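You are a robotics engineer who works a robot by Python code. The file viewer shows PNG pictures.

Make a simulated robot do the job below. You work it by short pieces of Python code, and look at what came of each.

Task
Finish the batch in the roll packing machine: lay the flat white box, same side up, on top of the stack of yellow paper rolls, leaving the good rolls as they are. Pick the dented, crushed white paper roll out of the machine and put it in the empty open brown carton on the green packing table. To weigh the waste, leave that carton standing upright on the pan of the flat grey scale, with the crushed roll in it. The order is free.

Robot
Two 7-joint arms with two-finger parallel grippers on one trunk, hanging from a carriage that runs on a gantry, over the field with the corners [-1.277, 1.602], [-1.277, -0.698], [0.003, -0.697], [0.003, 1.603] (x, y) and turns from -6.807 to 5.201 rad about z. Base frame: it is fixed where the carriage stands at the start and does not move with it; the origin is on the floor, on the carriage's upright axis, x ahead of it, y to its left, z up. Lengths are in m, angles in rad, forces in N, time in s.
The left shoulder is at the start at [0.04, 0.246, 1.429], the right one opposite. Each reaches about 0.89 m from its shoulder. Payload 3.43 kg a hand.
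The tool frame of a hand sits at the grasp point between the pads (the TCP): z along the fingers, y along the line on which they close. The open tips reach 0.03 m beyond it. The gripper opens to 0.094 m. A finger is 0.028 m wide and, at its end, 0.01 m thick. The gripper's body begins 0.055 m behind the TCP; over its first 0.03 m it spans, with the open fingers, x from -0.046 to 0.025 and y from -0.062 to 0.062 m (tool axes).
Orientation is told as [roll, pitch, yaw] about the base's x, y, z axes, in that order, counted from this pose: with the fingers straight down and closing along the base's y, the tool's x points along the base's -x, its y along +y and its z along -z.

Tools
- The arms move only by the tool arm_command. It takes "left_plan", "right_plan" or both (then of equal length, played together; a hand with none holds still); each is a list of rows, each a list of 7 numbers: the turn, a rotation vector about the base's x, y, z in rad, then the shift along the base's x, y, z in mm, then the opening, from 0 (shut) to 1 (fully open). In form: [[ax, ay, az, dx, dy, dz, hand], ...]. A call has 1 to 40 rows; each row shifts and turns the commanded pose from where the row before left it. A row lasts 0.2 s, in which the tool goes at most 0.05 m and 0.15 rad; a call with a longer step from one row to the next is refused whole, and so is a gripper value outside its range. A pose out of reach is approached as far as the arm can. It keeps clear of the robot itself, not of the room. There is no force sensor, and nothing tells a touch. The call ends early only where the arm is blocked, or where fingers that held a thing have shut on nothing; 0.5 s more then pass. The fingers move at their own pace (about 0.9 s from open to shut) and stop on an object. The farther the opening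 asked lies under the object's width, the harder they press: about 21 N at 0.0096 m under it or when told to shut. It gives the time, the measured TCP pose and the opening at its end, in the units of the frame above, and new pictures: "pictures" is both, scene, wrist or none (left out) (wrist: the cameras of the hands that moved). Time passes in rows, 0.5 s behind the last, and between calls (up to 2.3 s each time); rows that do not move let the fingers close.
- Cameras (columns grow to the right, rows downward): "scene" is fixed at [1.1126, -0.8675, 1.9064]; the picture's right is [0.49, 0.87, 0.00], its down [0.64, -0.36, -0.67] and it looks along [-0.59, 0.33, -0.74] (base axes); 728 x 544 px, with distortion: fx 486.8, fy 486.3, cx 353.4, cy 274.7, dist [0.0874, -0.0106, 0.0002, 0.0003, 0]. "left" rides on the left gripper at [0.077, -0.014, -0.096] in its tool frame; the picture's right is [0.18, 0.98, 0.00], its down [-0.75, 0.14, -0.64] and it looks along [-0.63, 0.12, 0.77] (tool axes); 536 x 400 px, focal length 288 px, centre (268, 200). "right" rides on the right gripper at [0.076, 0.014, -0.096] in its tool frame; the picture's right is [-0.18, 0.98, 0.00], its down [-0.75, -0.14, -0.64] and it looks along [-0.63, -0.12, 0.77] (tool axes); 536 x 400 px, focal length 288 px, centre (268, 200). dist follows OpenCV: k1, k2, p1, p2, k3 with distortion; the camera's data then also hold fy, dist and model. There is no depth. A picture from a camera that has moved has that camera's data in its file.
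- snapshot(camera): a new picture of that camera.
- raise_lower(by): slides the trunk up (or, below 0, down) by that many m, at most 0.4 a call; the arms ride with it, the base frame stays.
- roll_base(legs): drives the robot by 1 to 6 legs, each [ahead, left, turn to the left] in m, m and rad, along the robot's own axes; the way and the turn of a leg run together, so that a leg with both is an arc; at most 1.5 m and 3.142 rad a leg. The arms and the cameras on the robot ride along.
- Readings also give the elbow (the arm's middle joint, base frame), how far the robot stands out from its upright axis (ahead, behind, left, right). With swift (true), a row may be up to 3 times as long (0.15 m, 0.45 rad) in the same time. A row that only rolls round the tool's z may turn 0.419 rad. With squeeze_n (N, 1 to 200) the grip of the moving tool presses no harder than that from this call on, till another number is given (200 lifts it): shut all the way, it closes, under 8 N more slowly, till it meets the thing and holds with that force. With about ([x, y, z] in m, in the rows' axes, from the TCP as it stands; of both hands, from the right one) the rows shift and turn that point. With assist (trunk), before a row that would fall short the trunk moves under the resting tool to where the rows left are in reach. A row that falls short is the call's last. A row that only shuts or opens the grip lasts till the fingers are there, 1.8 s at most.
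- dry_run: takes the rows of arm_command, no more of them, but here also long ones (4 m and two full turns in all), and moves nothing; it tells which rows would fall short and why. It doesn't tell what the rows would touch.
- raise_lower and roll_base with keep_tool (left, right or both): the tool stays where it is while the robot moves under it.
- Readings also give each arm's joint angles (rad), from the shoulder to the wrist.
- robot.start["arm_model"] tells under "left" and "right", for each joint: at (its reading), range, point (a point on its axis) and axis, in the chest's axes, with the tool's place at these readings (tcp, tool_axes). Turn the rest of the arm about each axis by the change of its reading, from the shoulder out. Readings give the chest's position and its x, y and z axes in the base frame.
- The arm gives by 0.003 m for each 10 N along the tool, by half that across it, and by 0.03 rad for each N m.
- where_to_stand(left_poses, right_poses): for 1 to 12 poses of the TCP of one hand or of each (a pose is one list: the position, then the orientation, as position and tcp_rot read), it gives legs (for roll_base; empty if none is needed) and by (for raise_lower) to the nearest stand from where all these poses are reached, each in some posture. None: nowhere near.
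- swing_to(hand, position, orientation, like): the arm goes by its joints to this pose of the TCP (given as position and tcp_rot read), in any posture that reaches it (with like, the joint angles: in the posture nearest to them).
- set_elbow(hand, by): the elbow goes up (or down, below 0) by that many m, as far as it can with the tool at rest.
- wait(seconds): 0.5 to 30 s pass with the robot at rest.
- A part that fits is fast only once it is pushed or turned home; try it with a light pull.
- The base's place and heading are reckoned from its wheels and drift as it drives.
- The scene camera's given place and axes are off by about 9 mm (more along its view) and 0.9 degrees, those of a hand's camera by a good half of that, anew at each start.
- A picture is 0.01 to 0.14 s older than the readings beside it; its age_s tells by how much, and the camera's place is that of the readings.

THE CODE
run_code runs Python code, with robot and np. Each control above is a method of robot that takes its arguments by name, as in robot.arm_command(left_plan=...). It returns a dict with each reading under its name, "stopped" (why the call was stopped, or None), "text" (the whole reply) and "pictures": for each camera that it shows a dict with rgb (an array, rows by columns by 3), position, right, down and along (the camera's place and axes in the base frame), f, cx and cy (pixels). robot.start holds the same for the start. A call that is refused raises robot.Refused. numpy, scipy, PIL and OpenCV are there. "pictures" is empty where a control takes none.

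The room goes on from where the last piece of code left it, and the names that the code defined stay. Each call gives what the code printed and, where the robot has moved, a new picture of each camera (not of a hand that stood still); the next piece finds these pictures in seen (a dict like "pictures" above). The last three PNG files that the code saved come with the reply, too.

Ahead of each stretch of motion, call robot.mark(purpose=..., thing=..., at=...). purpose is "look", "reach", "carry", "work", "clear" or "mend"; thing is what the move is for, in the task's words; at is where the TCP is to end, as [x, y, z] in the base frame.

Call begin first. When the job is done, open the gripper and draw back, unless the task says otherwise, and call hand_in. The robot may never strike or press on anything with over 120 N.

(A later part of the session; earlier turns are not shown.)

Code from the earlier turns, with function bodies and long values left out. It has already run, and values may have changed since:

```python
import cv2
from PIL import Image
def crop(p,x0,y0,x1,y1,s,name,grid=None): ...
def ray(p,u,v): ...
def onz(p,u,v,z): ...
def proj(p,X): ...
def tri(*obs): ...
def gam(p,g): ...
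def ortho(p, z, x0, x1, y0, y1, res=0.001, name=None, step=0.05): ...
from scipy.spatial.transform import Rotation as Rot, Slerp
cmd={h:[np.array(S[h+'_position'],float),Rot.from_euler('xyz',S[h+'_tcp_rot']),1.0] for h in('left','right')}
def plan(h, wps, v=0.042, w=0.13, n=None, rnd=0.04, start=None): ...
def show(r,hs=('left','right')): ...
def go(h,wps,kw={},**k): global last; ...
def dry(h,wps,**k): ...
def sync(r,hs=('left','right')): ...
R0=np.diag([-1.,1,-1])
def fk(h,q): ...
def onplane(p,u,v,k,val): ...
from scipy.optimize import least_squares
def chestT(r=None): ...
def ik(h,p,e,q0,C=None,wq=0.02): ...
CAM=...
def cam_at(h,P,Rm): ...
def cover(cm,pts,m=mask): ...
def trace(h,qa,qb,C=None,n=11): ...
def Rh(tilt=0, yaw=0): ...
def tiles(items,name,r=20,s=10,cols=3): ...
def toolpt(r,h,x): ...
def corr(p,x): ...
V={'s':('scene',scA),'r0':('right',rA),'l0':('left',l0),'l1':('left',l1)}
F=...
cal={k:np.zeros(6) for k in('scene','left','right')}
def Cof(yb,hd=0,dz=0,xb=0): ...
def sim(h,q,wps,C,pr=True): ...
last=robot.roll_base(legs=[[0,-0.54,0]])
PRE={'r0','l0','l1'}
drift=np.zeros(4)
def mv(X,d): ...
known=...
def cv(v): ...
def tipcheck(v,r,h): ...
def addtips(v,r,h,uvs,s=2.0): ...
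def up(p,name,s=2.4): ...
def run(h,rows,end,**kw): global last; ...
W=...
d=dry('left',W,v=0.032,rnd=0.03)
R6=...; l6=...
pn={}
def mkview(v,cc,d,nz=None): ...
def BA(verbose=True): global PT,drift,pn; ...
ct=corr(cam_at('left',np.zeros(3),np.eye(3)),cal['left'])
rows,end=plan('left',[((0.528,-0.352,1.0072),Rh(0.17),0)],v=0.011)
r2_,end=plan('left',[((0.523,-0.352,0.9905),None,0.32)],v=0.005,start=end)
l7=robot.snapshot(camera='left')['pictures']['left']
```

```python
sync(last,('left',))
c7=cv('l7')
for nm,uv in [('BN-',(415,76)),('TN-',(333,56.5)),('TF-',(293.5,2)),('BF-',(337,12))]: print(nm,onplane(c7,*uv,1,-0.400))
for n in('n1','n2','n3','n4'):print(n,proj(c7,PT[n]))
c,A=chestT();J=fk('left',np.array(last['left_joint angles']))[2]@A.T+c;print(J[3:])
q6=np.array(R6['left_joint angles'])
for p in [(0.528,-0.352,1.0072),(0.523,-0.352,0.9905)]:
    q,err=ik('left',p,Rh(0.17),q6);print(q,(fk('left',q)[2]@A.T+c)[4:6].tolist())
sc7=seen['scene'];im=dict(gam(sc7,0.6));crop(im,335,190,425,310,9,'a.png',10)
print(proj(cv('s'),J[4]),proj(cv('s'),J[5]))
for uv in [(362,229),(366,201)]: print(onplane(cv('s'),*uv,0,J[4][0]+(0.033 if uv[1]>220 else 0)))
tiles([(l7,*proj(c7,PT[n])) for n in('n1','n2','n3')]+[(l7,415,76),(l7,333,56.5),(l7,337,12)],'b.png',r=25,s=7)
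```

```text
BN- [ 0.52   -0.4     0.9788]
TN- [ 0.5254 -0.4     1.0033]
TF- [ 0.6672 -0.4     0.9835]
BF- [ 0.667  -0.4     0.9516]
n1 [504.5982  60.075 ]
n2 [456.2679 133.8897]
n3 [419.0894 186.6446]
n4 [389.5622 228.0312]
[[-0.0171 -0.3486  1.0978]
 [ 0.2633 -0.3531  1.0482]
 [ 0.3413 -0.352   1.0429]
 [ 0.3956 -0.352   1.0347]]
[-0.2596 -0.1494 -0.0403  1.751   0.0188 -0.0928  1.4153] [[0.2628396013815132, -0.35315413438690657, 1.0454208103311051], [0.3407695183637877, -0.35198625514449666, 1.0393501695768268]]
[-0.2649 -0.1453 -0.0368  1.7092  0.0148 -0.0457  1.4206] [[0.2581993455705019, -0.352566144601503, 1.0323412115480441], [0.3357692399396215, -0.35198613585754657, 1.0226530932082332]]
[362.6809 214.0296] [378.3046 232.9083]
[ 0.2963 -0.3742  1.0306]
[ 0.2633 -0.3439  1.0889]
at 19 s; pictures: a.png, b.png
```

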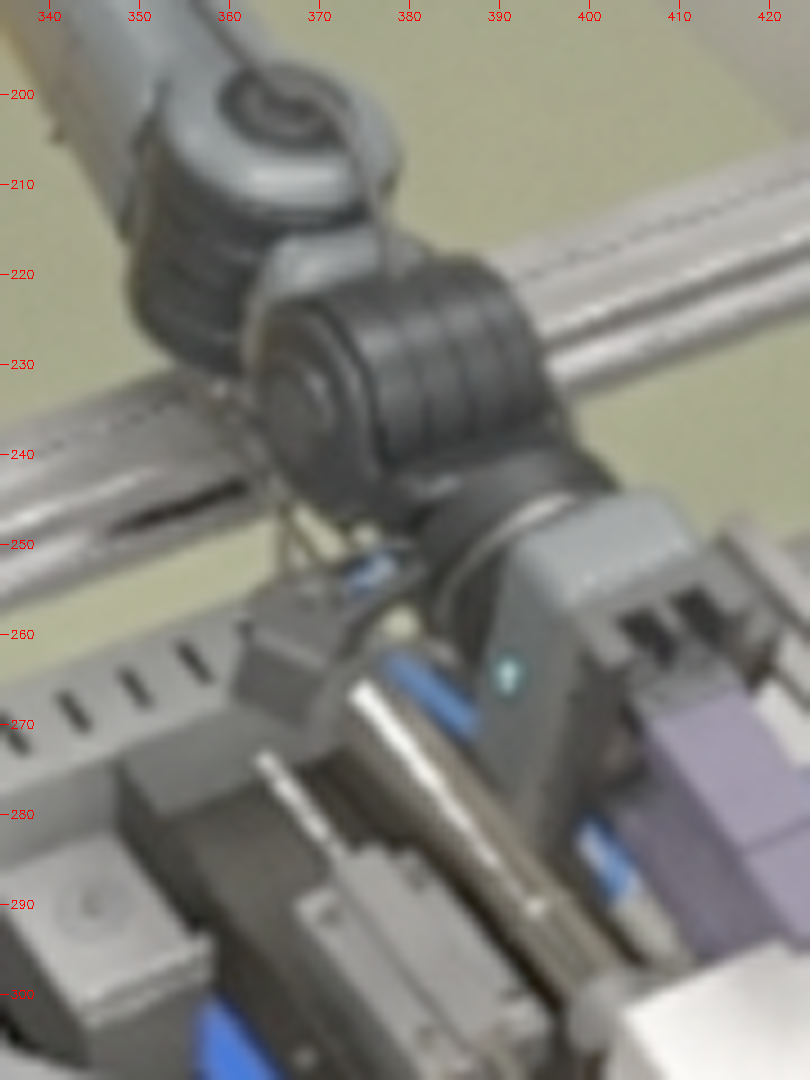

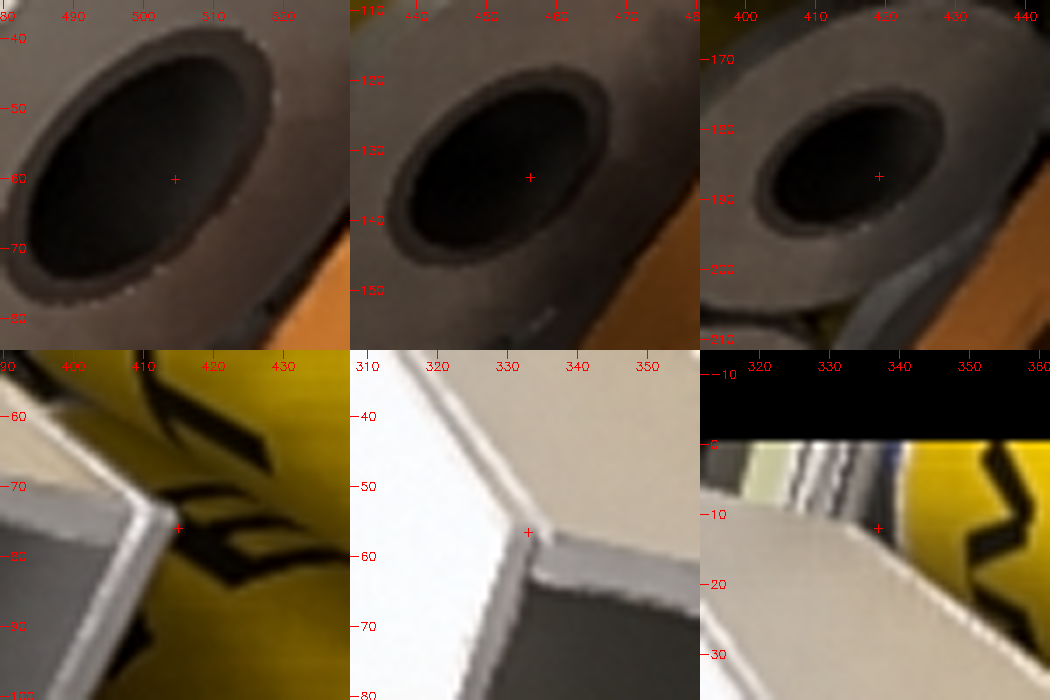

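```python
cmd['left'][2]=0.32
robot.mark(purpose='carry',thing='flat white box',at=[0.534,-0.352,1.013])
r=go('left',[((0.534,-0.3522,1.0128),Rh(0.27),0.78)],n=6)
l8=robot.snapshot(camera='left')['pictures']['left'];R8=last;V['l8']=('left',l8);up(l8,'b.png')
crop(gam(robot.snapshot(camera='scene')['pictures']['scene'],0.7),330,190,470,380,5,'a.png',10)
```

```text
stopped: None clock 20.2 base [-0.0006, -0.5455, 0.008] chest [0.0003, -0.5414, 1.4293]
left [0.5318, -0.3505, 1.0139] [-1.298, -0.002, 1.574] w 0.0735 elbow [-0.0105, -0.3515, 1.1005] q [-0.243, -0.169, -0.038, 1.805, 0.038, -0.264, 1.388]
at 21 s; pictures: scene, left, b.png, a.png
```

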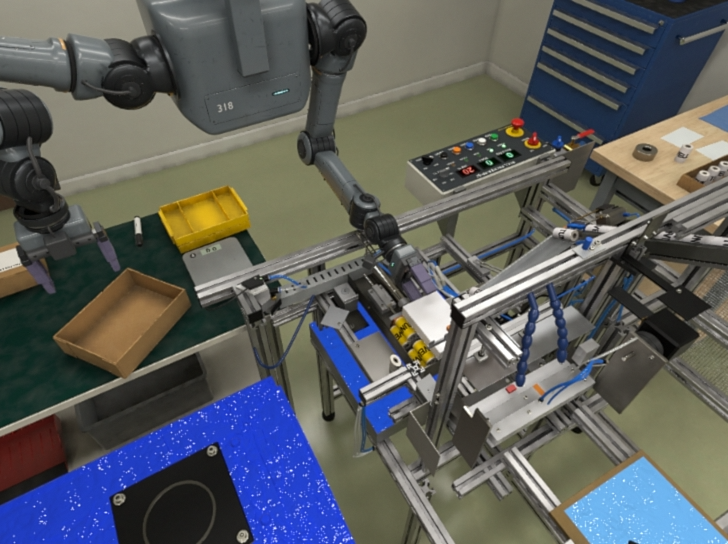

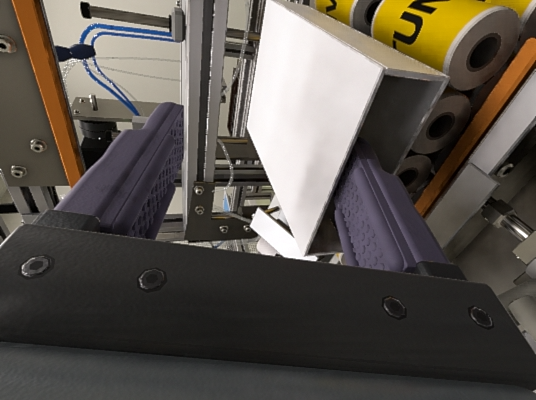

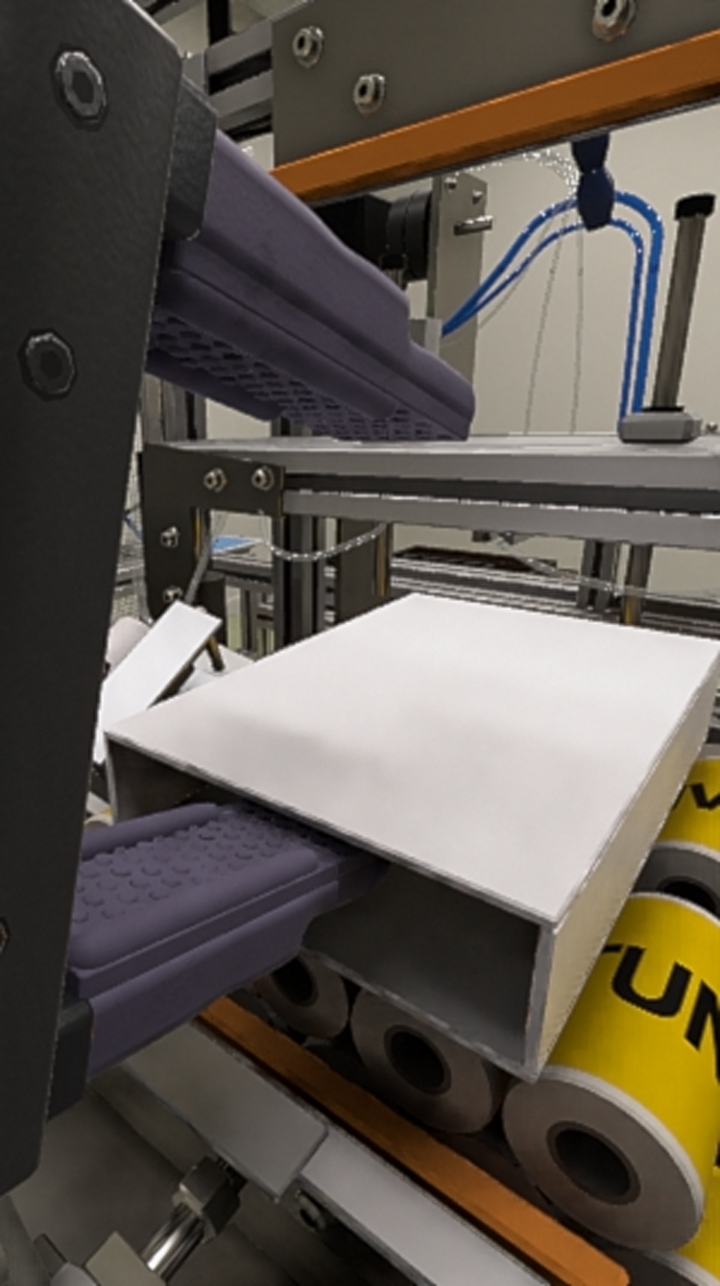

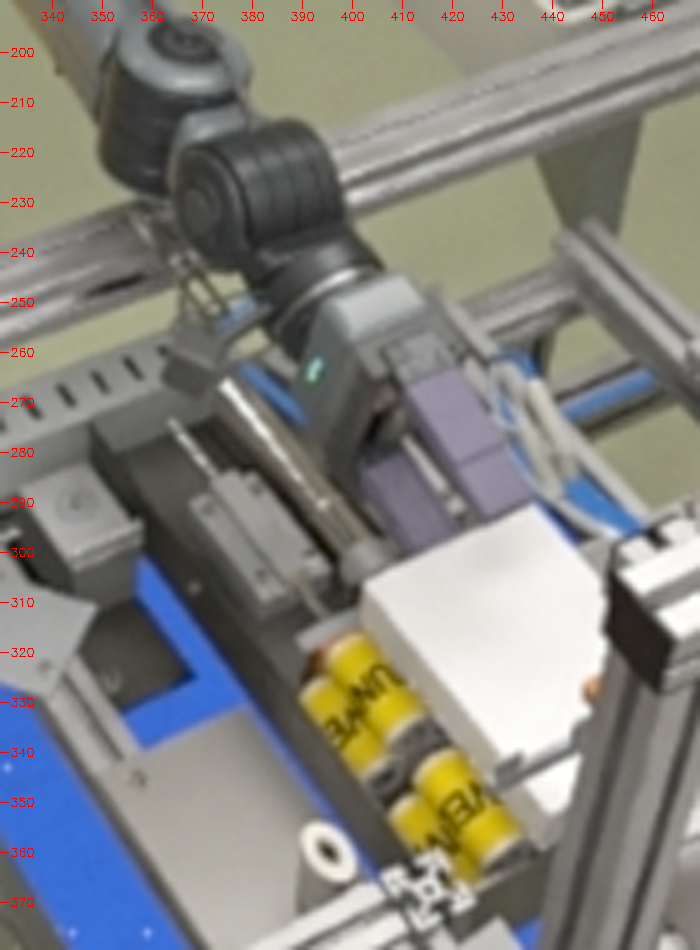

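```python
c8=cv('l8')
def boxfit(obs,x0):
    def f(x):
        R=Rot.from_euler('xyz',x[3:6]).as_matrix()
        return np.concatenate([proj(p,x[:3]+R@(np.array(s)*[0.073,0.0488,0.015]))-uv for p,s,uv in obs])
    s=least_squares(f,x0);print('centre',s.x[:3],'rpy',s.x[3:],'res',s.fun.round(1));return s.x
bx=boxfit([(c8,(-1,-1,1),(384,68)),(c8,(-1,1,1),(306,256)),(c8,(1,1,1),(247,127)),(c8,(-1,-1,-1),(449,76))],[0.6,-0.35,0.96,0,0,0])
print(proj(c8,PT['n1']),proj(c8,PT['n2']))
print('pad at mouth',toolpt(R8,'left',[0,0.0368,0.009]))
crop(l8,310,20,520,200,5,'a.png',10)
crop(cv('r0'),262,155,302,205,18,'b.png',5)
for v,z in (('s',0.9228),('r0',0.9228)): ortho(cv(v),z,0.57,0.69,-0.53,-0.41,0.0003,'o_%s.png'%v,0.02)
Image.fromarray(np.hstack([np.array(Image.open('o_%s.png'%v)) for v in('s','r0')])).save('c.png')
import os;os.remove('o_s.png');os.remove('o_r0.png')
```

```text
centre [ 0.6063 -0.349   0.9653] rpy [-0.0087 -0.0128 -0.0003] res [-0.8  0.   0.1 -0.9 -0.5  0.6  1.1  0.3]
[487.9079  52.5433] [444.0123 125.5409]
pad at mouth [ 0.5306 -0.3504  0.976 ]
at 21 s; pictures: a.png, b.png, c.png
```

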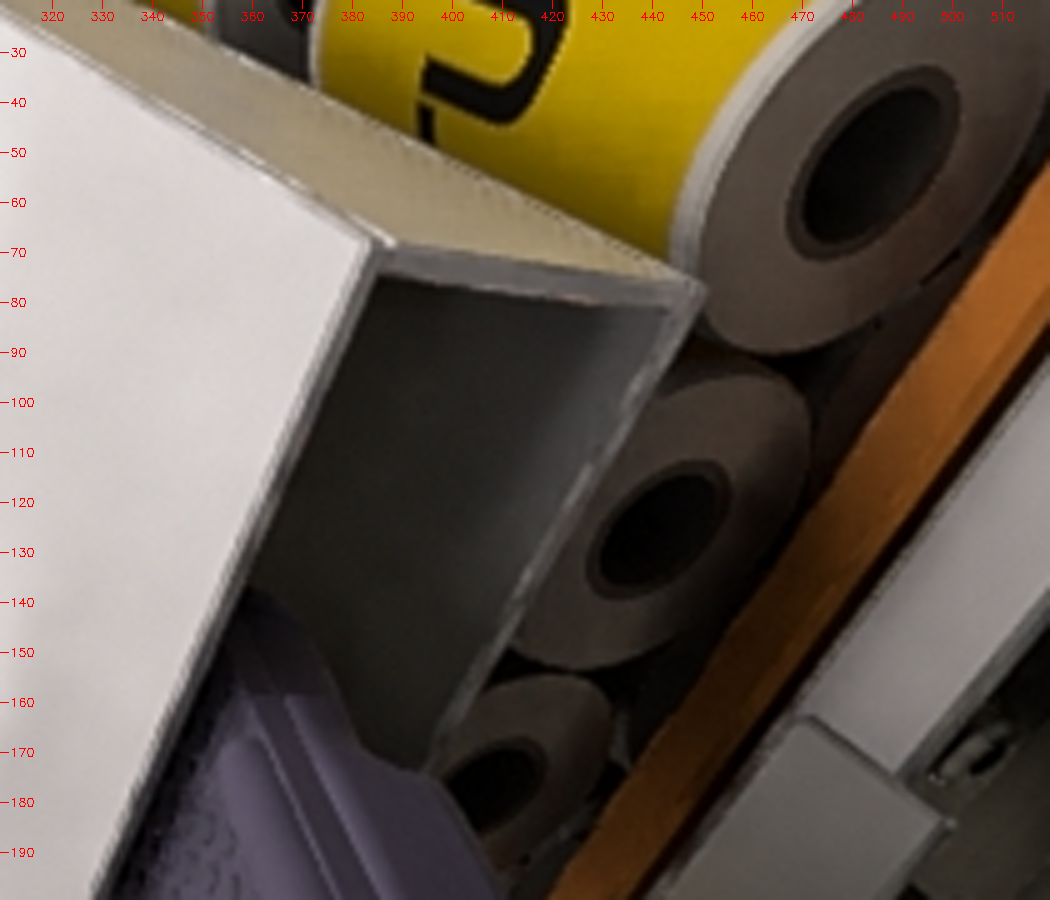

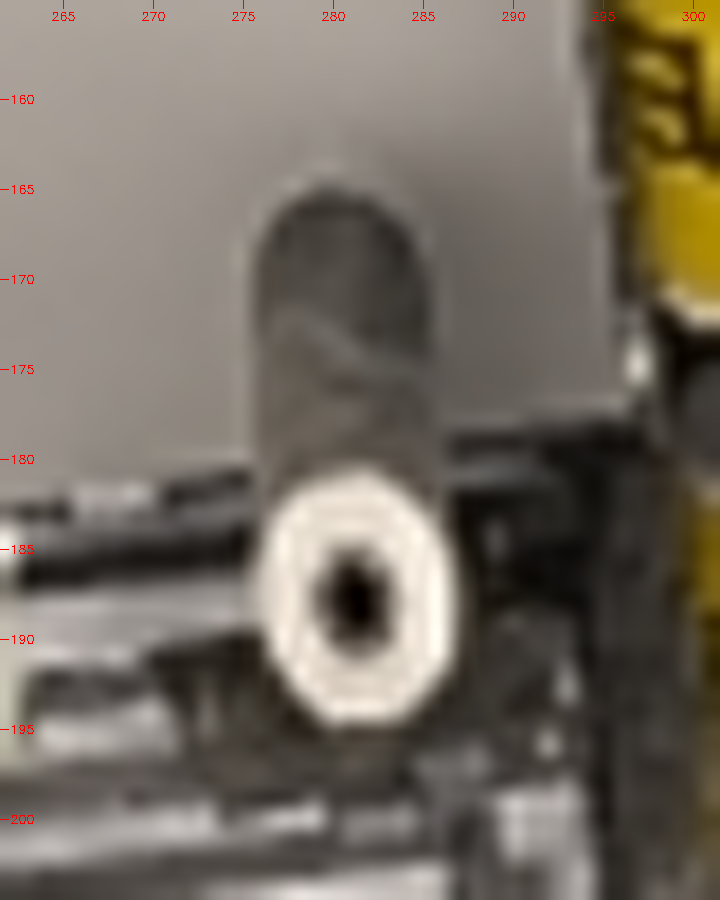

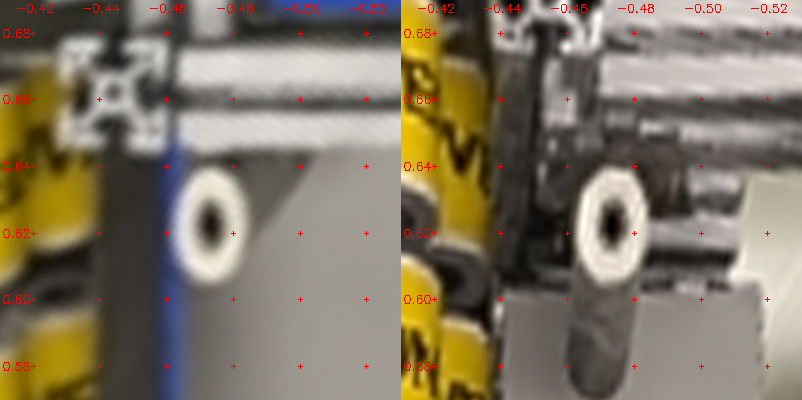

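```python
OB={'box':[0.533,0.68,-0.398,-0.30,0.95,0.98],'stack':[0.535,0.675,-0.422,-0.275,0.86,0.95],'low':[0.33,0.68,-0.44,-0.26,0.8,0.925],'pusher':[0.34,0.535,-0.425,-0.27,0.8,0.935],
'beam':[0.225,0.275,-0.825,0.42,0.93,0.985],'tie':[0.23,0.33,-0.38,-0.34,0.9,1.0],'sensor':[0.27,0.345,-0.72,-0.6,0.9,1.012],'stub':[0.27,0.375,-0.737,-0.697,0.8,0.985],'prof':[0.65,0.69,-0.6,-0.437,0.8,0.947],
'seal':[0.705,0.8,-0.5,0.0,0.8,1.3],'stop':[0.53,0.615,-0.263,-0.15,0.9,0.986]}
def handpts(h,w):
    P=[]
    for sy in(-1,1):
        for sx in(-0.014,0.014):
            for z,t in((0.03,0.01),(0.01,0.017),(-0.02,0.02),(-0.05,0.02)):
                P+= [(sx,sy*w/2,z),(sx,sy*(w/2+t),z)]
    for x in(-0.046,0,0.025):
        for y in(-0.062,-0.03,0,0.03,0.062):
            for z in(-0.055,-0.085,-0.11):P.append((x,y,z))
    return np.array(P)
def dbox(P,b):
    b=np.array(b).reshape(3,2);return np.linalg.norm(np.maximum(np.maximum(b[:,0]-P,P-b[:,1]),0),axis=-1)
def check(h,rows,skip=(),start=None,q=None):
    C=chestT();q=np.array(last[h+'_joint angles']) if q is None else q;st=start or cmd[h];pp,RR=st[0].copy(),st[1]
    for i,r in enumerate(rows):
        pp=pp+np.array(r[3:6])/1000;RR=Rot.from_rotvec(r[:3])*RR;q,err=ik(h,pp,RR,q,C);M=RR.as_matrix()@R0
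        J=fk(h,q)[2]@C[1].T+C[0]
        parts={'hand':(handpts(h,r[6]*0.094)@M.T+pp,0),'cam':((pp+M@(CAM[h][0]+[0.005,0,-0.008]))[None],0.025),'wrist':(np.array([J[4],J[5],J[6]]),0.055),'arm':(np.linspace(J[3],J[4],7),0.05)}
        best=sorted((round(float(dbox(P,b).min()-rad),3),k,n) for k,(P,rad) in parts.items() for n,b in OB.items() if n not in skip)[:2]
        print(i+1,pp.round(3),'err %.3f'%err,q.round(2),best)
    return q
Rr=Rot.from_euler('y',-0.2)
mid=Slerp([0,1],Rot.concatenate([Rh(0.27),Rr]))(0.6)
ra,e1=plan('left',[((0.497,-0.3522,1.0135),None,None)],n=3)
rb,e2=plan('left',[((0.505,-0.455,1.025),mid,0.5),((0.603,-0.473,0.985),Rr,0.39)],start=e1,w=0.14,rnd=0.1)
q=check('left',ra+rb);print(robot.dry_run(left_plan=ra+rb)['text'])
```

```text
1 [ 0.525 -0.352  1.013] err 0.000 [-0.27 -0.17 -0.04  1.82  0.03 -0.26  1.39] [(0.0, 'hand', 'box'), (0.01, 'hand', 'stack')]
2 [ 0.506 -0.352  1.013] err 0.000 [-0.32 -0.17 -0.05  1.87  0.03 -0.25  1.39] [(0.008, 'hand', 'box'), (0.009, 'wrist', 'tie')]
3 [ 0.497 -0.352  1.014] err 0.000 [-0.35 -0.17 -0.05  1.89  0.03 -0.24  1.39] [(0.007, 'wrist', 'tie'), (0.017, 'arm', 'tie')]
4 [ 0.497 -0.358  1.014] err 0.000 [-0.34 -0.15 -0.06  1.9   0.02 -0.3   1.36] [(0.012, 'wrist', 'tie'), (0.017, 'hand', 'box')]
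5 [ 0.498 -0.371  1.016] err 0.000 [-0.33 -0.12 -0.09  1.93  0.   -0.41  1.3 ] [(0.017, 'hand', 'box'), (0.022, 'wrist', 'tie')]
6 [ 0.499 -0.383  1.017] err 0.000 [-0.3  -0.09 -0.12  1.95 -0.01 -0.53  1.24] [(0.016, 'hand', 'box'), (0.029, 'hand', 'pusher')]
7 [ 0.5   -0.395  1.018] err 0.000 [-0.27 -0.06 -0.15  1.96 -0.03 -0.65  1.19] [(0.015, 'hand', 'box'), (0.031, 'hand', 'pusher')]
8 [ 0.501 -0.407  1.02 ] err 0.000 [-0.23 -0.03 -0.18  1.97 -0.04 -0.77  1.14] [(0.015, 'hand', 'box'), (0.033, 'hand', 'pusher')]
9 [ 0.502 -0.42   1.021] err 0.000 [-0.18 -0.01 -0.21  1.97 -0.06 -0.89  1.1 ] [(0.015, 'hand', 'box'), (0.036, 'hand', 'pusher')]
10 [ 0.504 -0.431  1.022] err 0.000 [-0.13  0.   -0.24  1.95 -0.09 -1.01  1.06] [(0.017, 'hand', 'box'), (0.037, 'hand', 'stack')]
11 [ 0.508 -0.442  1.022] err 0.000 [-0.06  0.01 -0.26  1.92 -0.14 -1.12  1.03] [(0.02, 'hand', 'box'), (0.037, 'hand', 'stack')]
12 [ 0.516 -0.45   1.019] err 0.000 [ 0.01 -0.01 -0.26  1.87 -0.19 -1.23  0.99] [(0.025, 'hand', 'box'), (0.035, 'hand', 'stack')]
13 [ 0.528 -0.457  1.015] err 0.000 [ 0.09 -0.03 -0.26  1.79 -0.25 -1.32  0.94] [(0.026, 'hand', 'box'), (0.033, 'hand', 'stack')]
14 [ 0.542 -0.462  1.01 ] err 0.000 [ 0.17 -0.05 -0.26  1.69 -0.29 -1.39  0.89] [(0.028, 'hand', 'stack'), (0.029, 'hand', 'box')]
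15 [ 0.559 -0.465  1.003] err 0.000 [ 0.27 -0.07 -0.26  1.57 -0.33 -1.45  0.83] [(0.025, 'hand', 'stack'), (0.03, 'hand', 'box')]
16 [ 0.577 -0.468  0.996] err 0.000 [ 0.37 -0.08 -0.27  1.43 -0.36 -1.49  0.78] [(0.024, 'hand', 'stack'), (0.033, 'hand', 'box')]
17 [ 0.594 -0.471  0.989] err 0.000 [ 0.48 -0.09 -0.3   1.27 -0.38 -1.51  0.73] [(0.023, 'hand', 'stack'), (0.03, 'hand', 'low')]
18 [ 0.603 -0.473  0.985] err 0.000 [ 0.53 -0.09 -0.32  1.18 -0.38 -1.52  0.7 ] [(0.023, 'hand', 'stack'), (0.028, 'hand', 'low')]
every row is in reach
at 22 s; pictures: scene
```

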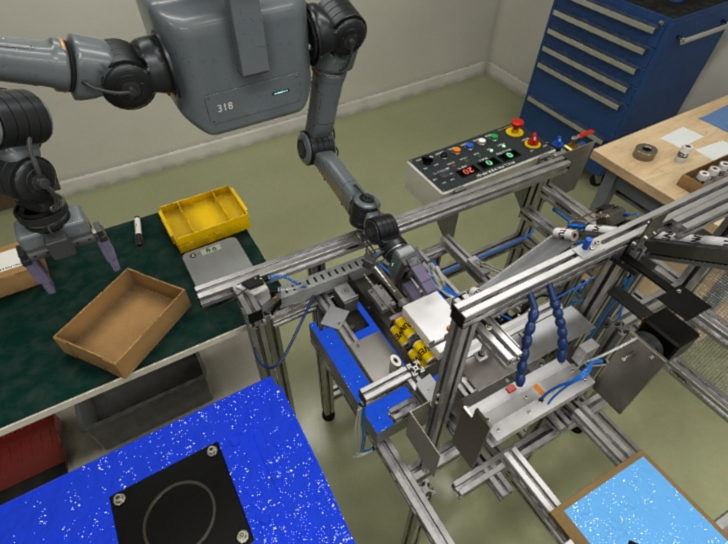

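```python
robot.mark(purpose='clear',thing='flat white box',at=[0.497,-0.352,1.02])
r=go('left',[((0.497,-0.3522,1.0195),Rh(0.28),None)],n=3)
if not r['stopped']:
    robot.mark(purpose='reach',thing='crushed white paper roll',at=[0.619,-0.473,0.926])
    r=go('left',[((0.505,-0.455,1.035),mid,0.5),((0.603,-0.473,0.985),Rr,0.39)],w=0.14,rnd=0.1)
l9=robot.snapshot(camera='left')['pictures']['left'];R9=last;V['l9']=('left',l9)
crop(l9,150,20,420,260,4,'a.png',10);print(proj(cv('l9'),PT['rolltop']))
```

```text
stopped: None clock 22.6 base [-0.0006, -0.5455, 0.008] chest [0.0002, -0.5415, 1.4293]
left [0.496, -0.3528, 1.0201] [-1.286, 0.0, 1.572] w 0.0735 elbow [-0.0475, -0.3532, 1.1046] q [-0.353, -0.175, -0.052, 1.915, 0.035, -0.281, 1.381]
stopped: None clock 26.1 base [-0.0006, -0.5455, 0.008] chest [0.0004, -0.5415, 1.4293]
left [0.6001, -0.4709, 0.9845] [0.001, -0.194, -0.005] w 0.0366 elbow [0.234, -0.3337, 1.1537] q [0.529, -0.093, -0.314, 1.178, -0.384, -1.522, 0.698]
[258.1273 129.3725]
at 26 s; pictures: scene, left, a.png
```

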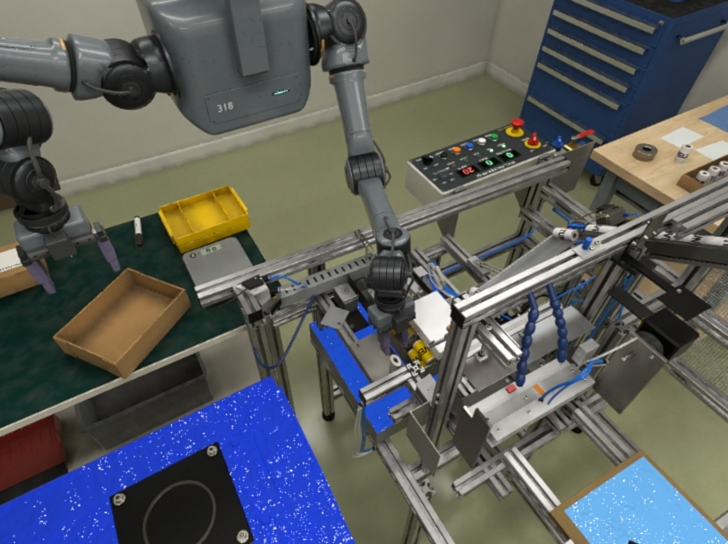

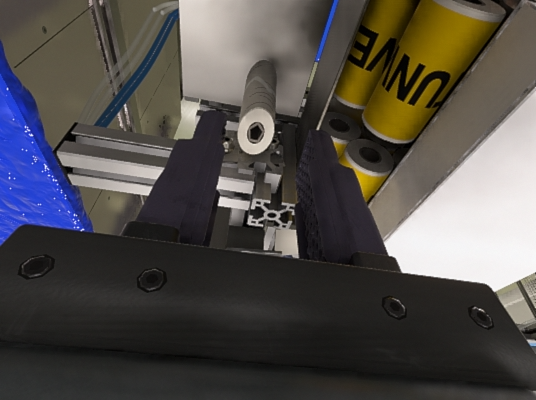

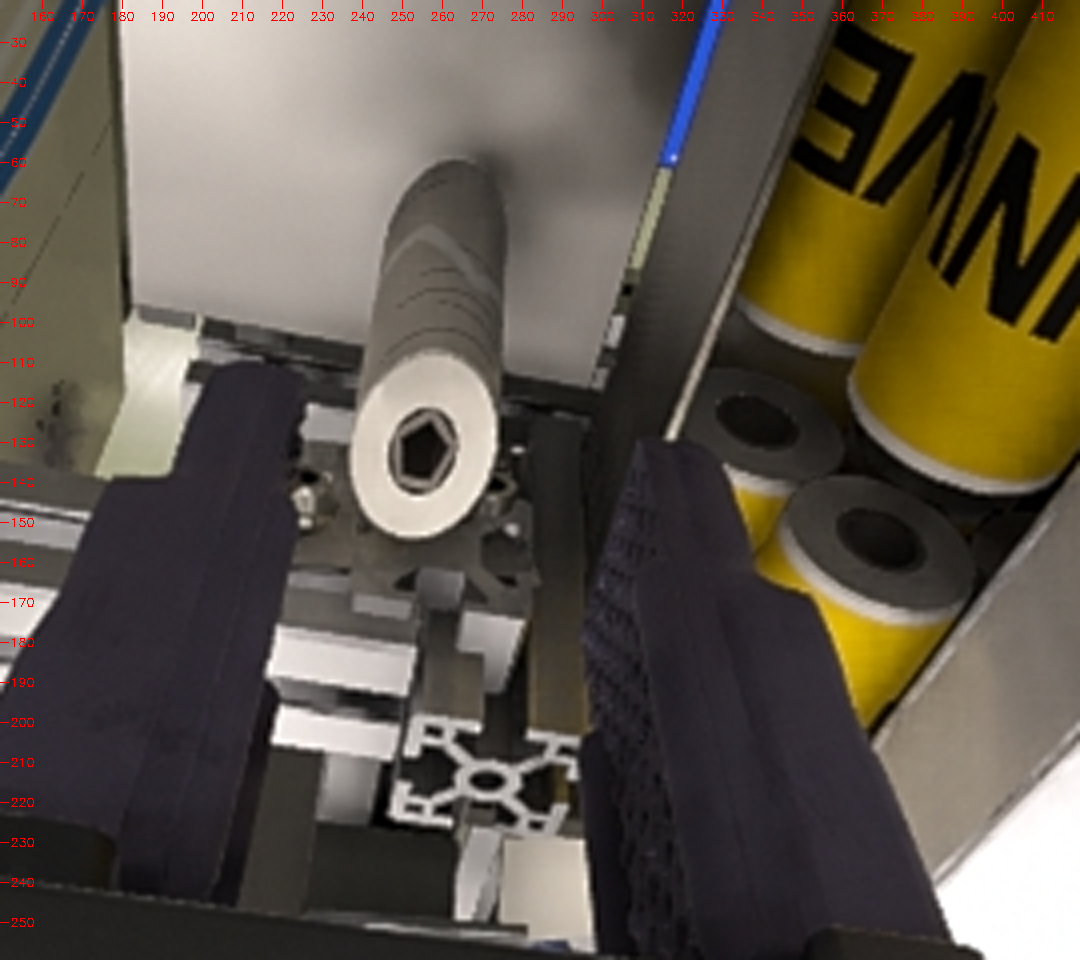

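```python
c9=cv('l9')
print('top',tri((c9,255.3,132),(cv('s'),395.2,359.8),(cv('r0'),281.3,187.8)),onz(c9,255.3,132,0.9228))
print('edges',[onz(c9,*uv,0.9228) for uv in [(237,131),(274,130),(259,106.5),(251,154)]])
print('base near',onz(c9,265,59.5,0.865))
print('profile',onz(c9,271.3,214.3,0.9435),PT['profile'])
print('low roll',onplane(c9,338.5,124,0,0.615),'top roll',onplane(c9,370,154,0,0.615))
o1,da=ray(c9,358,20);_,db=ray(c9,317,129);n=np.cross(da,db)
for p,uv in [(cv('l2'),(535,72)),(cv('l2'),(400,160)),(cv('s'),(402,344.5))]:
    o,d=ray(p,*uv);print('wall top',o+d*((o1-o)@n)/(d@n))
```

```text
top (array([ 0.6228, -0.4737,  0.9237]), [[1.6, -1.2], [-0.1, 0.0], [-0.2, 0.5]]) [ 0.6245 -0.4745  0.9228]
edges [array([ 0.6261, -0.4851,  0.9228]), array([ 0.6208, -0.464 ,  0.9228]), array([ 0.6073, -0.4751,  0.9228]), array([ 0.642 , -0.4746,  0.9228])]
base near [ 0.6084 -0.4741  0.865 ]
profile [ 0.6743 -0.4545  0.9435] [ 0.6716 -0.4529  0.9435]
low roll [ 0.615  -0.4257  0.9137] top roll [ 0.615  -0.4102  0.9368]
wall top [ 0.4273 -0.4445  0.9313]
wall top [ 0.5955 -0.4409  0.9254]
wall top [ 0.6109 -0.4492  0.954 ]
at 26 s; pictures: none, as the robot has not moved
```

```python
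for uv in [(309,129.5),(329,136),(338,163),(353,169),(367,205),(386,245),(226,114),(201,116),(192,138),(176,139.5)]: print(uv,onplane(ct,*uv,0,0.0135))
crop(gam(cv('s'),0.6),375,300,425,375,12,'a.png',5)
crop(gam(cv('r0'),0.6),275,110,325,215,9,'b.png',5)
for z in (0.905,0.915,0.925):
    a=onz(c9,358,20,z);b=onz(c9,317,129,z);print(a,b,[(proj(cv(v),a).round(1).tolist(),proj(cv(v),b).round(1).tolist()) for v in('s','r0','l2')])
```

```text
(309, 129.5) [0.0135 0.019  0.0265]
(329, 136) [0.0135 0.0278 0.0236]
(338, 163) [0.0135 0.0276 0.0015]
(353, 169) [ 0.0135  0.033  -0.001 ]
(367, 205) [ 0.0135  0.0327 -0.0218]
(386, 245) [ 0.0135  0.0335 -0.0384]
(226, 114) [ 0.0135 -0.0177  0.0265]
(201, 116) [ 0.0135 -0.0271  0.0202]
(192, 138) [ 0.0135 -0.0269  0.0013]
(176, 139.5) [ 0.0135 -0.0317 -0.0016]
[ 0.5627 -0.4353  0.905 ] [ 0.6272 -0.4346  0.905 ] [([394.4, 338.9], [409.4, 358.5]), ([296.1, 154.2], [300.4, 181.5]), ([423.9, 139.3], [390.5, 162.1])]
[ 0.5599 -0.4382  0.915 ] [ 0.6203 -0.4376  0.915 ] [([393.0, 336.3], [407.1, 354.6]), ([294.7, 156.0], [298.9, 181.9]), ([422.8, 142.3], [390.9, 163.9])]
[ 0.5571 -0.4412  0.925 ] [ 0.6133 -0.4406  0.925 ] [([391.6, 333.6], [404.7, 350.6]), ([293.3, 157.8], [297.4, 182.4]), ([421.6, 145.5], [391.3, 165.7])]
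at 26 s; pictures: a.png, b.png
```

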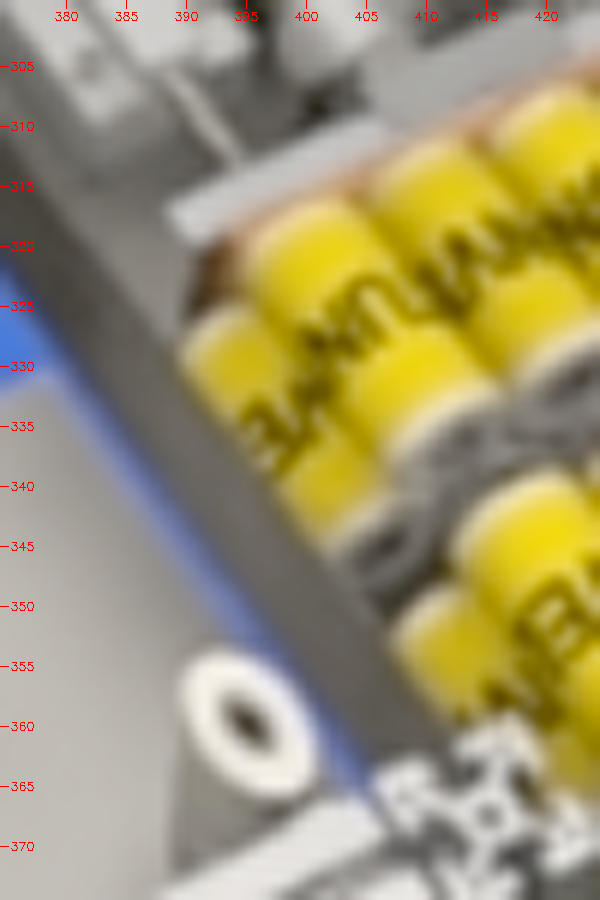

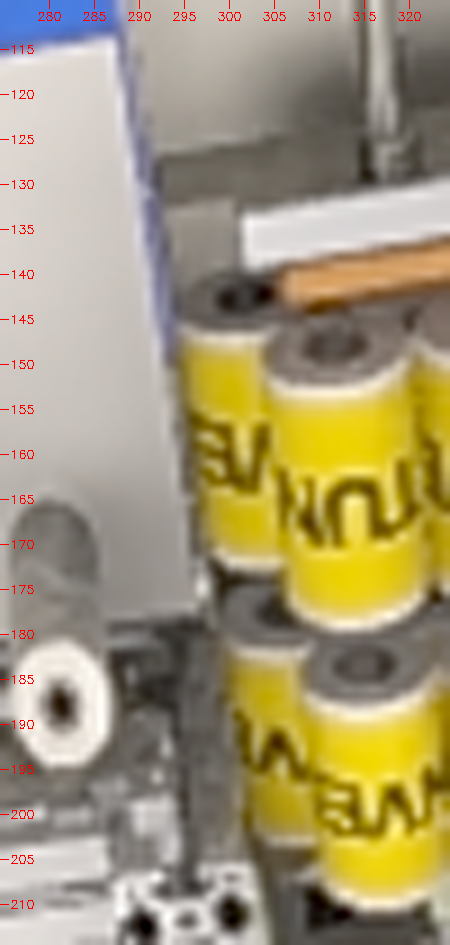

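```python
rows,end=plan('left',[((0.616,-0.4743,0.958),None,0.36),((0.621,-0.4743,0.924),None,0.36)],v=0.016,rnd=0.015)
print(robot.dry_run(left_plan=rows)['text'])
rows.append([0,0,0,0,0,0,0.0]);end[2]=0.0
r=run('left',rows,end,squeeze_n=12)
```

```text
every row is in reach
stopped: None clock 29.4 base [-0.0006, -0.5455, 0.008] chest [0.0003, -0.5414, 1.4294]
left [0.6206, -0.4729, 0.9242] [-0.001, -0.203, -0.002] w 0.021 elbow [0.2529, -0.3322, 1.1743] q [0.616, -0.086, -0.389, 0.892, -0.309, -1.293, 0.677]
at 29 s; pictures: scene, left
```

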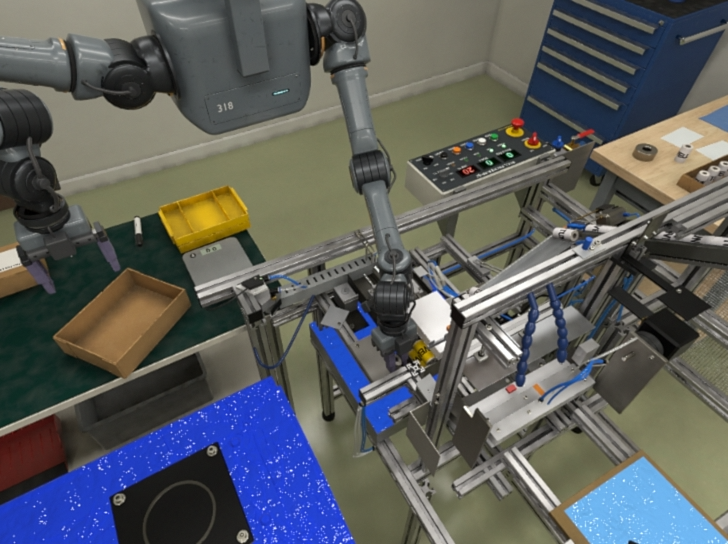

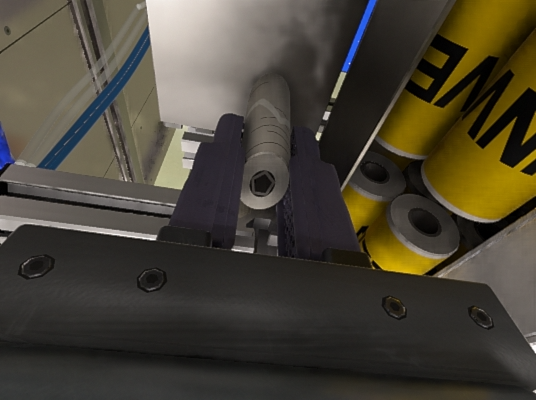

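```python
R10=last
rollT=(Rot.from_euler('xyz',R10['left_tcp_rot']).as_matrix()@R0).T@(np.array([[0.624+dx,-0.4735+dy,0.865] for dx,dy in[(0,0),(.017,0),(-.017,0),(0,.01),(0,-.01)]])-R10['left_position']).T
_hp=handpts
def handpts(h,w): return np.vstack([_hp(h,max(w,0.021)),rollT.T]) if h=='left' else _hp(h,w)
def Rl(lean,yaw): return Rot.from_euler('xyz',(0,-lean,yaw))
WA=[((0.612,-0.476,1.0),None,None),((0.44,-0.52,1.075),Rl(0.33,-0.45),None),((0.17,-0.55,1.07),Rl(0.33,-1.5),None)]
ra,e1=plan('left',WA,rnd=0.06)
rb,e2=plan('left',[((0.09,-0.69,1.0),Rl(0.2,-1.57),None),((0.085,-0.70,0.91),None,None)],start=e1)
q=check('left',ra+rb);print(robot.dry_run(left_plan=ra+rb)['text'])
cm=cam_at('left',e1[0],e1[1].as_matrix()@R0);print([proj(cm,(x,y,0.846)).round() for x in(-0.05,0.16) for y in(-0.63,-0.8)])
```

```text
1 [ 0.619 -0.475  0.944] err 0.000 [ 0.6  -0.09 -0.37  0.97 -0.33 -1.36  0.69] [(0.01, 'hand', 'low'), (0.011, 'hand', 'prof')]
2 [ 0.611 -0.476  0.982] err 0.000 [ 0.56 -0.1  -0.33  1.12 -0.36 -1.49  0.69] [(0.019, 'hand', 'prof'), (0.027, 'hand', 'low')]
3 [ 0.589 -0.482  1.009] err 0.000 [ 0.49 -0.11 -0.3   1.3  -0.4  -1.59  0.66] [(0.04, 'hand', 'prof'), (0.041, 'hand', 'low')]
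4 [ 0.554 -0.491  1.025] err 0.000 [ 0.38 -0.13 -0.29  1.49 -0.46 -1.65  0.61] [(0.06, 'hand', 'low'), (0.063, 'hand', 'stack')]
5 [ 0.517 -0.5    1.041] err 0.000 [ 0.27 -0.15 -0.29  1.66 -0.52 -1.71  0.56] [(0.078, 'hand', 'low'), (0.079, 'hand', 'stack')]
6 [ 0.481 -0.509  1.057] err 0.000 [ 0.18 -0.18 -0.29  1.81 -0.56 -1.76  0.49] [(0.088, 'arm', 'tie'), (0.097, 'hand', 'low')]
7 [ 0.446 -0.517  1.068] err 0.000 [ 0.08 -0.2  -0.31  1.94 -0.6  -1.78  0.43] [(0.098, 'arm', 'tie'), (0.11, 'arm', 'beam')]
8 [ 0.412 -0.523  1.073] err 0.000 [-0.02 -0.24 -0.31  2.03 -0.64 -1.81  0.31] [(0.087, 'hand', 'sensor'), (0.113, 'arm', 'tie')]
9 [ 0.38  -0.527  1.074] err 0.000 [-0.12 -0.28 -0.3   2.11 -0.68 -1.83  0.18] [(0.069, 'hand', 'sensor'), (0.104, 'hand', 'beam')]
10 [ 0.348 -0.53   1.073] err 0.000 [-0.22 -0.31 -0.31  2.19 -0.71 -1.84  0.05] [(0.054, 'hand', 'sensor'), (0.074, 'hand', 'beam')]
11 [ 0.315 -0.534  1.073] err 0.000 [-0.33 -0.34 -0.32  2.25 -0.74 -1.84 -0.08] [(0.044, 'hand', 'sensor'), (0.045, 'hand', 'beam')]
12 [ 0.283 -0.537  1.072] err 0.000 [-0.43 -0.35 -0.35  2.31 -0.76 -1.85 -0.2 ] [(0.027, 'hand', 'beam'), (0.038, 'hand', 'sensor')]
13 [ 0.251 -0.541  1.071] err 0.000 [-0.53 -0.35 -0.37  2.36 -0.79 -1.84 -0.31] [(0.026, 'hand', 'beam'), (0.035, 'hand', 'sensor')]
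14 [ 0.218 -0.545  1.071] err 0.000 [-0.62 -0.34 -0.41  2.4  -0.81 -1.84 -0.41] [(0.027, 'hand', 'beam'), (0.053, 'hand', 'sensor')]
15 [ 0.186 -0.548  1.07 ] err 0.000 [-0.71 -0.31 -0.44  2.43 -0.84 -1.83 -0.49] [(0.039, 'hand', 'beam'), (0.077, 'hand', 'sensor')]
16 [ 0.17 -0.55  1.07] err 0.000 [-0.74 -0.29 -0.46  2.45 -0.85 -1.83 -0.52] [(0.052, 'hand', 'beam'), (0.09, 'hand', 'sensor')]
17 [ 0.161 -0.565  1.062] err 0.000 [-0.7  -0.23 -0.52  2.41 -0.89 -1.82 -0.39] [(0.057, 'hand', 'beam'), (0.092, 'hand', 'sensor')]
18 [ 0.144 -0.595  1.047] err 0.000 [-0.6  -0.14 -0.65  2.31 -0.94 -1.82 -0.14] [(0.068, 'hand', 'beam'), (0.102, 'hand', 'sensor')]
19 [ 0.127 -0.626  1.032] err 0.000 [-0.5  -0.09 -0.79  2.2  -0.97 -1.82  0.06] [(0.079, 'hand', 'beam'), (0.107, 'hand', 'sensor')]
20 [ 0.109 -0.656  1.017] err 0.000 [-0.39 -0.07 -0.92  2.08 -0.98 -1.81  0.23] [(0.09, 'hand', 'beam'), (0.112, 'hand', 'sensor')]
21 [ 0.095 -0.681  0.997] err 0.000 [-0.29 -0.07 -1.04  1.95 -0.97 -1.78  0.35] [(0.091, 'hand', 'beam'), (0.118, 'hand', 'sensor')]
22 [ 0.088 -0.694  0.967] err 0.000 [-0.17 -0.04 -1.14  1.85 -0.94 -1.67  0.46] [(0.081, 'hand', 'beam'), (0.12, 'hand', 'sensor')]
23 [ 0.086 -0.698  0.929] err 0.000 [-0.03  0.   -1.26  1.74 -0.86 -1.53  0.55] [(0.077, 'hand', 'beam'), (0.1, 'wrist', 'beam')]
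24 [ 0.085 -0.7    0.91 ] err 0.000 [ 0.03  0.01 -1.33  1.69 -0.81 -1.46  0.58] [(0.078, 'hand', 'beam'), (0.09, 'wrist', 'beam')]
left hand would fall short: row 20, 21 (row 20: the arm would meet the robot's body; short by 0.009 m and 0.0 rad; another posture of the arm reaches the last pose; with assist the robot looks for a place from which the rows are in reach)
[array([32., -6.]), array([ 85., 125.]), array([253.,  55.]), array([231., 155.])]
at 29 s; pictures: scene
```

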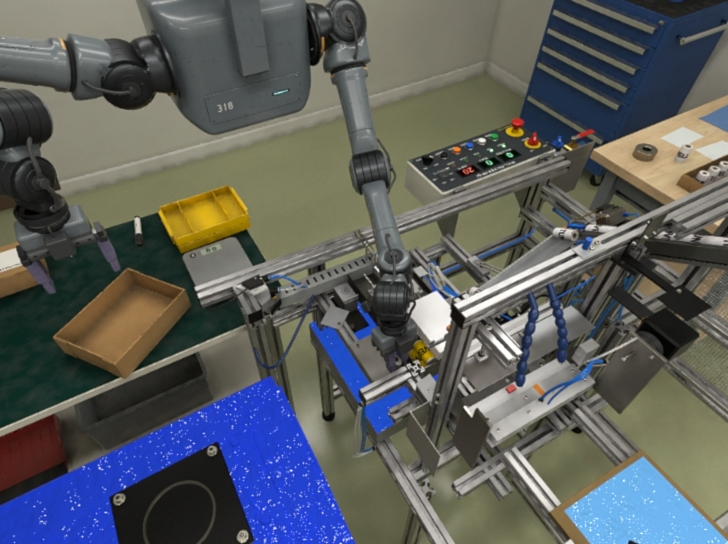

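```python
WA=[((0.612,-0.477,1.0),None,None),((0.44,-0.51,1.07),Rl(0.33,-0.5),None),((0.2,-0.535,1.07),Rl(0.33,-1.45),None),((0.15,-0.54,1.03),Rl(0.25,-1.6),None)]
ra,e1=plan('left',WA,rnd=0.05)
rb,e2=plan('left',[((0.095,-0.68,0.99),Rl(0.2,-1.57),None),((0.085,-0.70,0.91),None,None)],start=e1)
q=check('left',ra+rb);t=robot.dry_run(left_plan=ra+rb)['text'];print(t)
if 'every row' in t:
    robot.mark(purpose='carry',thing='crushed white paper roll',at=[0.15,-0.54,1.03])
    r=run('left',ra,e1)
    l11=robot.snapshot(camera='left')['pictures']['left'];R11=last;V['l11']=('left',l11)
    Image.fromarray(cv2.resize(l11['rgb'][:290],None,fx=2.5,fy=2.5,interpolation=cv2.INTER_CUBIC)).save('a.png')
```

```text
1 [ 0.619 -0.475  0.944] err 0.000 [ 0.6  -0.09 -0.37  0.97 -0.32 -1.36  0.69] [(0.01, 'hand', 'low'), (0.011, 'hand', 'prof')]
2 [ 0.612 -0.477  0.981] err 0.000 [ 0.56 -0.1  -0.33  1.12 -0.35 -1.49  0.69] [(0.018, 'hand', 'prof'), (0.027, 'hand', 'low')]
3 [ 0.59  -0.481  1.008] err 0.000 [ 0.49 -0.11 -0.3   1.29 -0.41 -1.58  0.66] [(0.039, 'hand', 'prof'), (0.04, 'hand', 'low')]
4 [ 0.555 -0.488  1.023] err 0.000 [ 0.38 -0.13 -0.28  1.48 -0.47 -1.65  0.6 ] [(0.056, 'hand', 'low'), (0.06, 'hand', 'stack')]
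5 [ 0.519 -0.495  1.038] err 0.000 [ 0.27 -0.15 -0.26  1.66 -0.53 -1.7   0.53] [(0.072, 'hand', 'low'), (0.073, 'hand', 'stack')]
6 [ 0.482 -0.502  1.053] err 0.000 [ 0.16 -0.19 -0.25  1.81 -0.59 -1.75  0.45] [(0.088, 'arm', 'tie'), (0.089, 'hand', 'low')]
7 [ 0.447 -0.508  1.064] err 0.000 [ 0.06 -0.23 -0.25  1.94 -0.63 -1.78  0.36] [(0.098, 'arm', 'tie'), (0.102, 'hand', 'low')]
8 [ 0.414 -0.513  1.069] err 0.000 [-0.04 -0.28 -0.24  2.04 -0.68 -1.81  0.23] [(0.094, 'hand', 'sensor'), (0.109, 'hand', 'low')]
9 [ 0.383 -0.516  1.07 ] err 0.000 [-0.14 -0.32 -0.24  2.11 -0.71 -1.83  0.09] [(0.076, 'hand', 'sensor'), (0.106, 'hand', 'beam')]
10 [ 0.352 -0.519  1.07 ] err 0.000 [-0.24 -0.36 -0.24  2.18 -0.74 -1.84 -0.04] [(0.061, 'hand', 'sensor'), (0.077, 'hand', 'beam')]
11 [ 0.321 -0.522  1.07 ] err 0.000 [-0.33 -0.37 -0.27  2.25 -0.72 -1.84 -0.19] [(0.049, 'hand', 'beam'), (0.054, 'hand', 'sensor')]
12 [ 0.29  -0.526  1.07 ] err 0.000 [-0.43 -0.37 -0.3   2.31 -0.71 -1.85 -0.33] [(0.027, 'hand', 'beam'), (0.05, 'hand', 'sensor')]
13 [ 0.259 -0.529  1.07 ] err 0.000 [-0.52 -0.37 -0.33  2.36 -0.72 -1.85 -0.45] [(0.025, 'hand', 'beam'), (0.045, 'hand', 'sensor')]
14 [ 0.228 -0.532  1.07 ] err 0.000 [-0.62 -0.37 -0.37  2.41 -0.74 -1.85 -0.55] [(0.025, 'hand', 'beam'), (0.055, 'hand', 'sensor')]
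15 [ 0.196 -0.535  1.063] err 0.000 [-0.7  -0.33 -0.4   2.43 -0.77 -1.83 -0.62] [(0.027, 'hand', 'beam'), (0.073, 'hand', 'sensor')]
16 [ 0.165 -0.538  1.042] err 0.000 [-0.71 -0.21 -0.45  2.4  -0.84 -1.8  -0.53] [(0.046, 'hand', 'beam'), (0.093, 'hand', 'sensor')]
17 [ 0.15 -0.54  1.03] err 0.000 [-0.7  -0.14 -0.48  2.38 -0.87 -1.78 -0.46] [(0.056, 'hand', 'beam'), (0.103, 'hand', 'sensor')]
18 [ 0.143 -0.558  1.025] err 0.000 [-0.65 -0.09 -0.56  2.33 -0.9  -1.78 -0.33] [(0.061, 'hand', 'beam'), (0.102, 'hand', 'sensor')]
19 [ 0.129 -0.594  1.015] err 0.000 [-0.53 -0.03 -0.71  2.23 -0.93 -1.78 -0.08] [(0.07, 'hand', 'beam'), (0.098, 'hand', 'sensor')]
20 [ 0.115 -0.629  1.004] err 0.000 [-0.41 -0.01 -0.87  2.12 -0.93 -1.78  0.12] [(0.083, 'hand', 'beam'), (0.102, 'hand', 'sensor')]
21 [ 0.102 -0.663  0.992] err 0.000 [-0.3  -0.02 -1.01  2.   -0.92 -1.75  0.28] [(0.083, 'hand', 'beam'), (0.11, 'hand', 'sensor')]
22 [ 0.093 -0.684  0.966] err 0.000 [-0.18 -0.01 -1.13  1.88 -0.88 -1.67  0.4 ] [(0.077, 'hand', 'beam'), (0.115, 'hand', 'sensor')]
23 [ 0.087 -0.695  0.929] err 0.000 [-0.04  0.02 -1.26  1.76 -0.81 -1.53  0.49] [(0.076, 'hand', 'beam'), (0.102, 'wrist', 'beam')]
24 [ 0.085 -0.7    0.91 ] err 0.000 [ 0.02  0.02 -1.33  1.7  -0.76 -1.46  0.52] [(0.078, 'hand', 'beam'), (0.092, 'wrist', 'beam')]
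left hand would fall short: row 21 (row 21: the arm would meet the robot's body; short by 0.004 m and 0.0 rad; another posture of the arm reaches the last pose; with assist the robot looks for a place from which the rows are in reach)
at 29 s; pictures: scene
```

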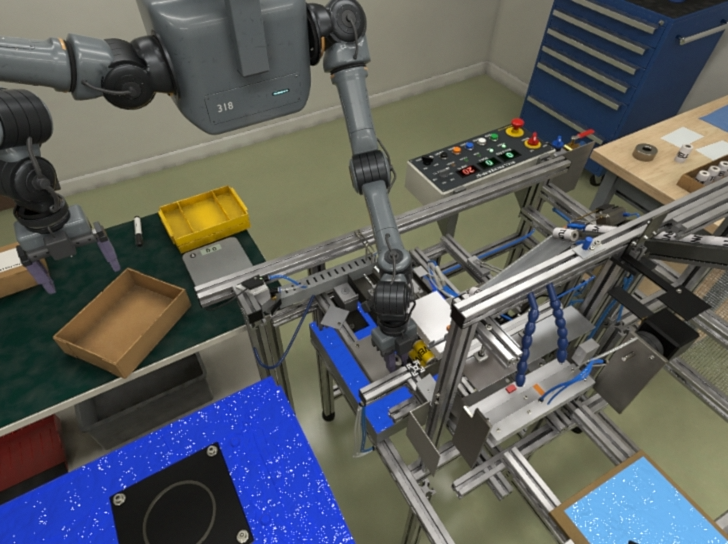

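```python
good=None
for WB in ([((0.115,-0.66,0.99),Rl(0.3,-1.57),None),((0.095,-0.69,0.91),Rl(0.2,-1.57),None)],
           [((0.13,-0.66,0.99),Rl(0.3,-1.7),None),((0.10,-0.69,0.91),Rl(0.2,-1.7),None)],
           [((0.12,-0.64,0.99),Rl(0.35,-1.57),None),((0.10,-0.67,0.91),Rl(0.2,-1.57),None)]):
    rb,e2=plan('left',WB,start=e1);t=robot.dry_run(left_plan=ra+rb)['text'];print(t)
    if 'every row' in t and good is None: good=WB
if good:
    robot.mark(purpose='carry',thing='crushed white paper roll',at=[0.15,-0.54,1.03])
    r=run('left',ra,e1)
    l11=robot.snapshot(camera='left')['pictures']['left'];R11=last;V['l11']=('left',l11)
    Image.fromarray(cv2.resize(l11['rgb'][:290],None,fx=2.5,fy=2.5,interpolation=cv2.INTER_CUBIC)).save('a.png')
```

```text
every row is in reach
every row is in reach
every row is in reach
stopped: None clock 35.8 base [-0.0006, -0.5455, 0.008] chest [0.0001, -0.5406, 1.4288]
left [0.1504, -0.5375, 1.0314] [0.0, -0.254, -1.599] w 0.0209 elbow [0.3699, -0.2822, 1.3439] q [1.356, 0.11, -2.035, 2.377, -1.134, -0.641, 2.098]
at 36 s; pictures: scene, left, a.png
```

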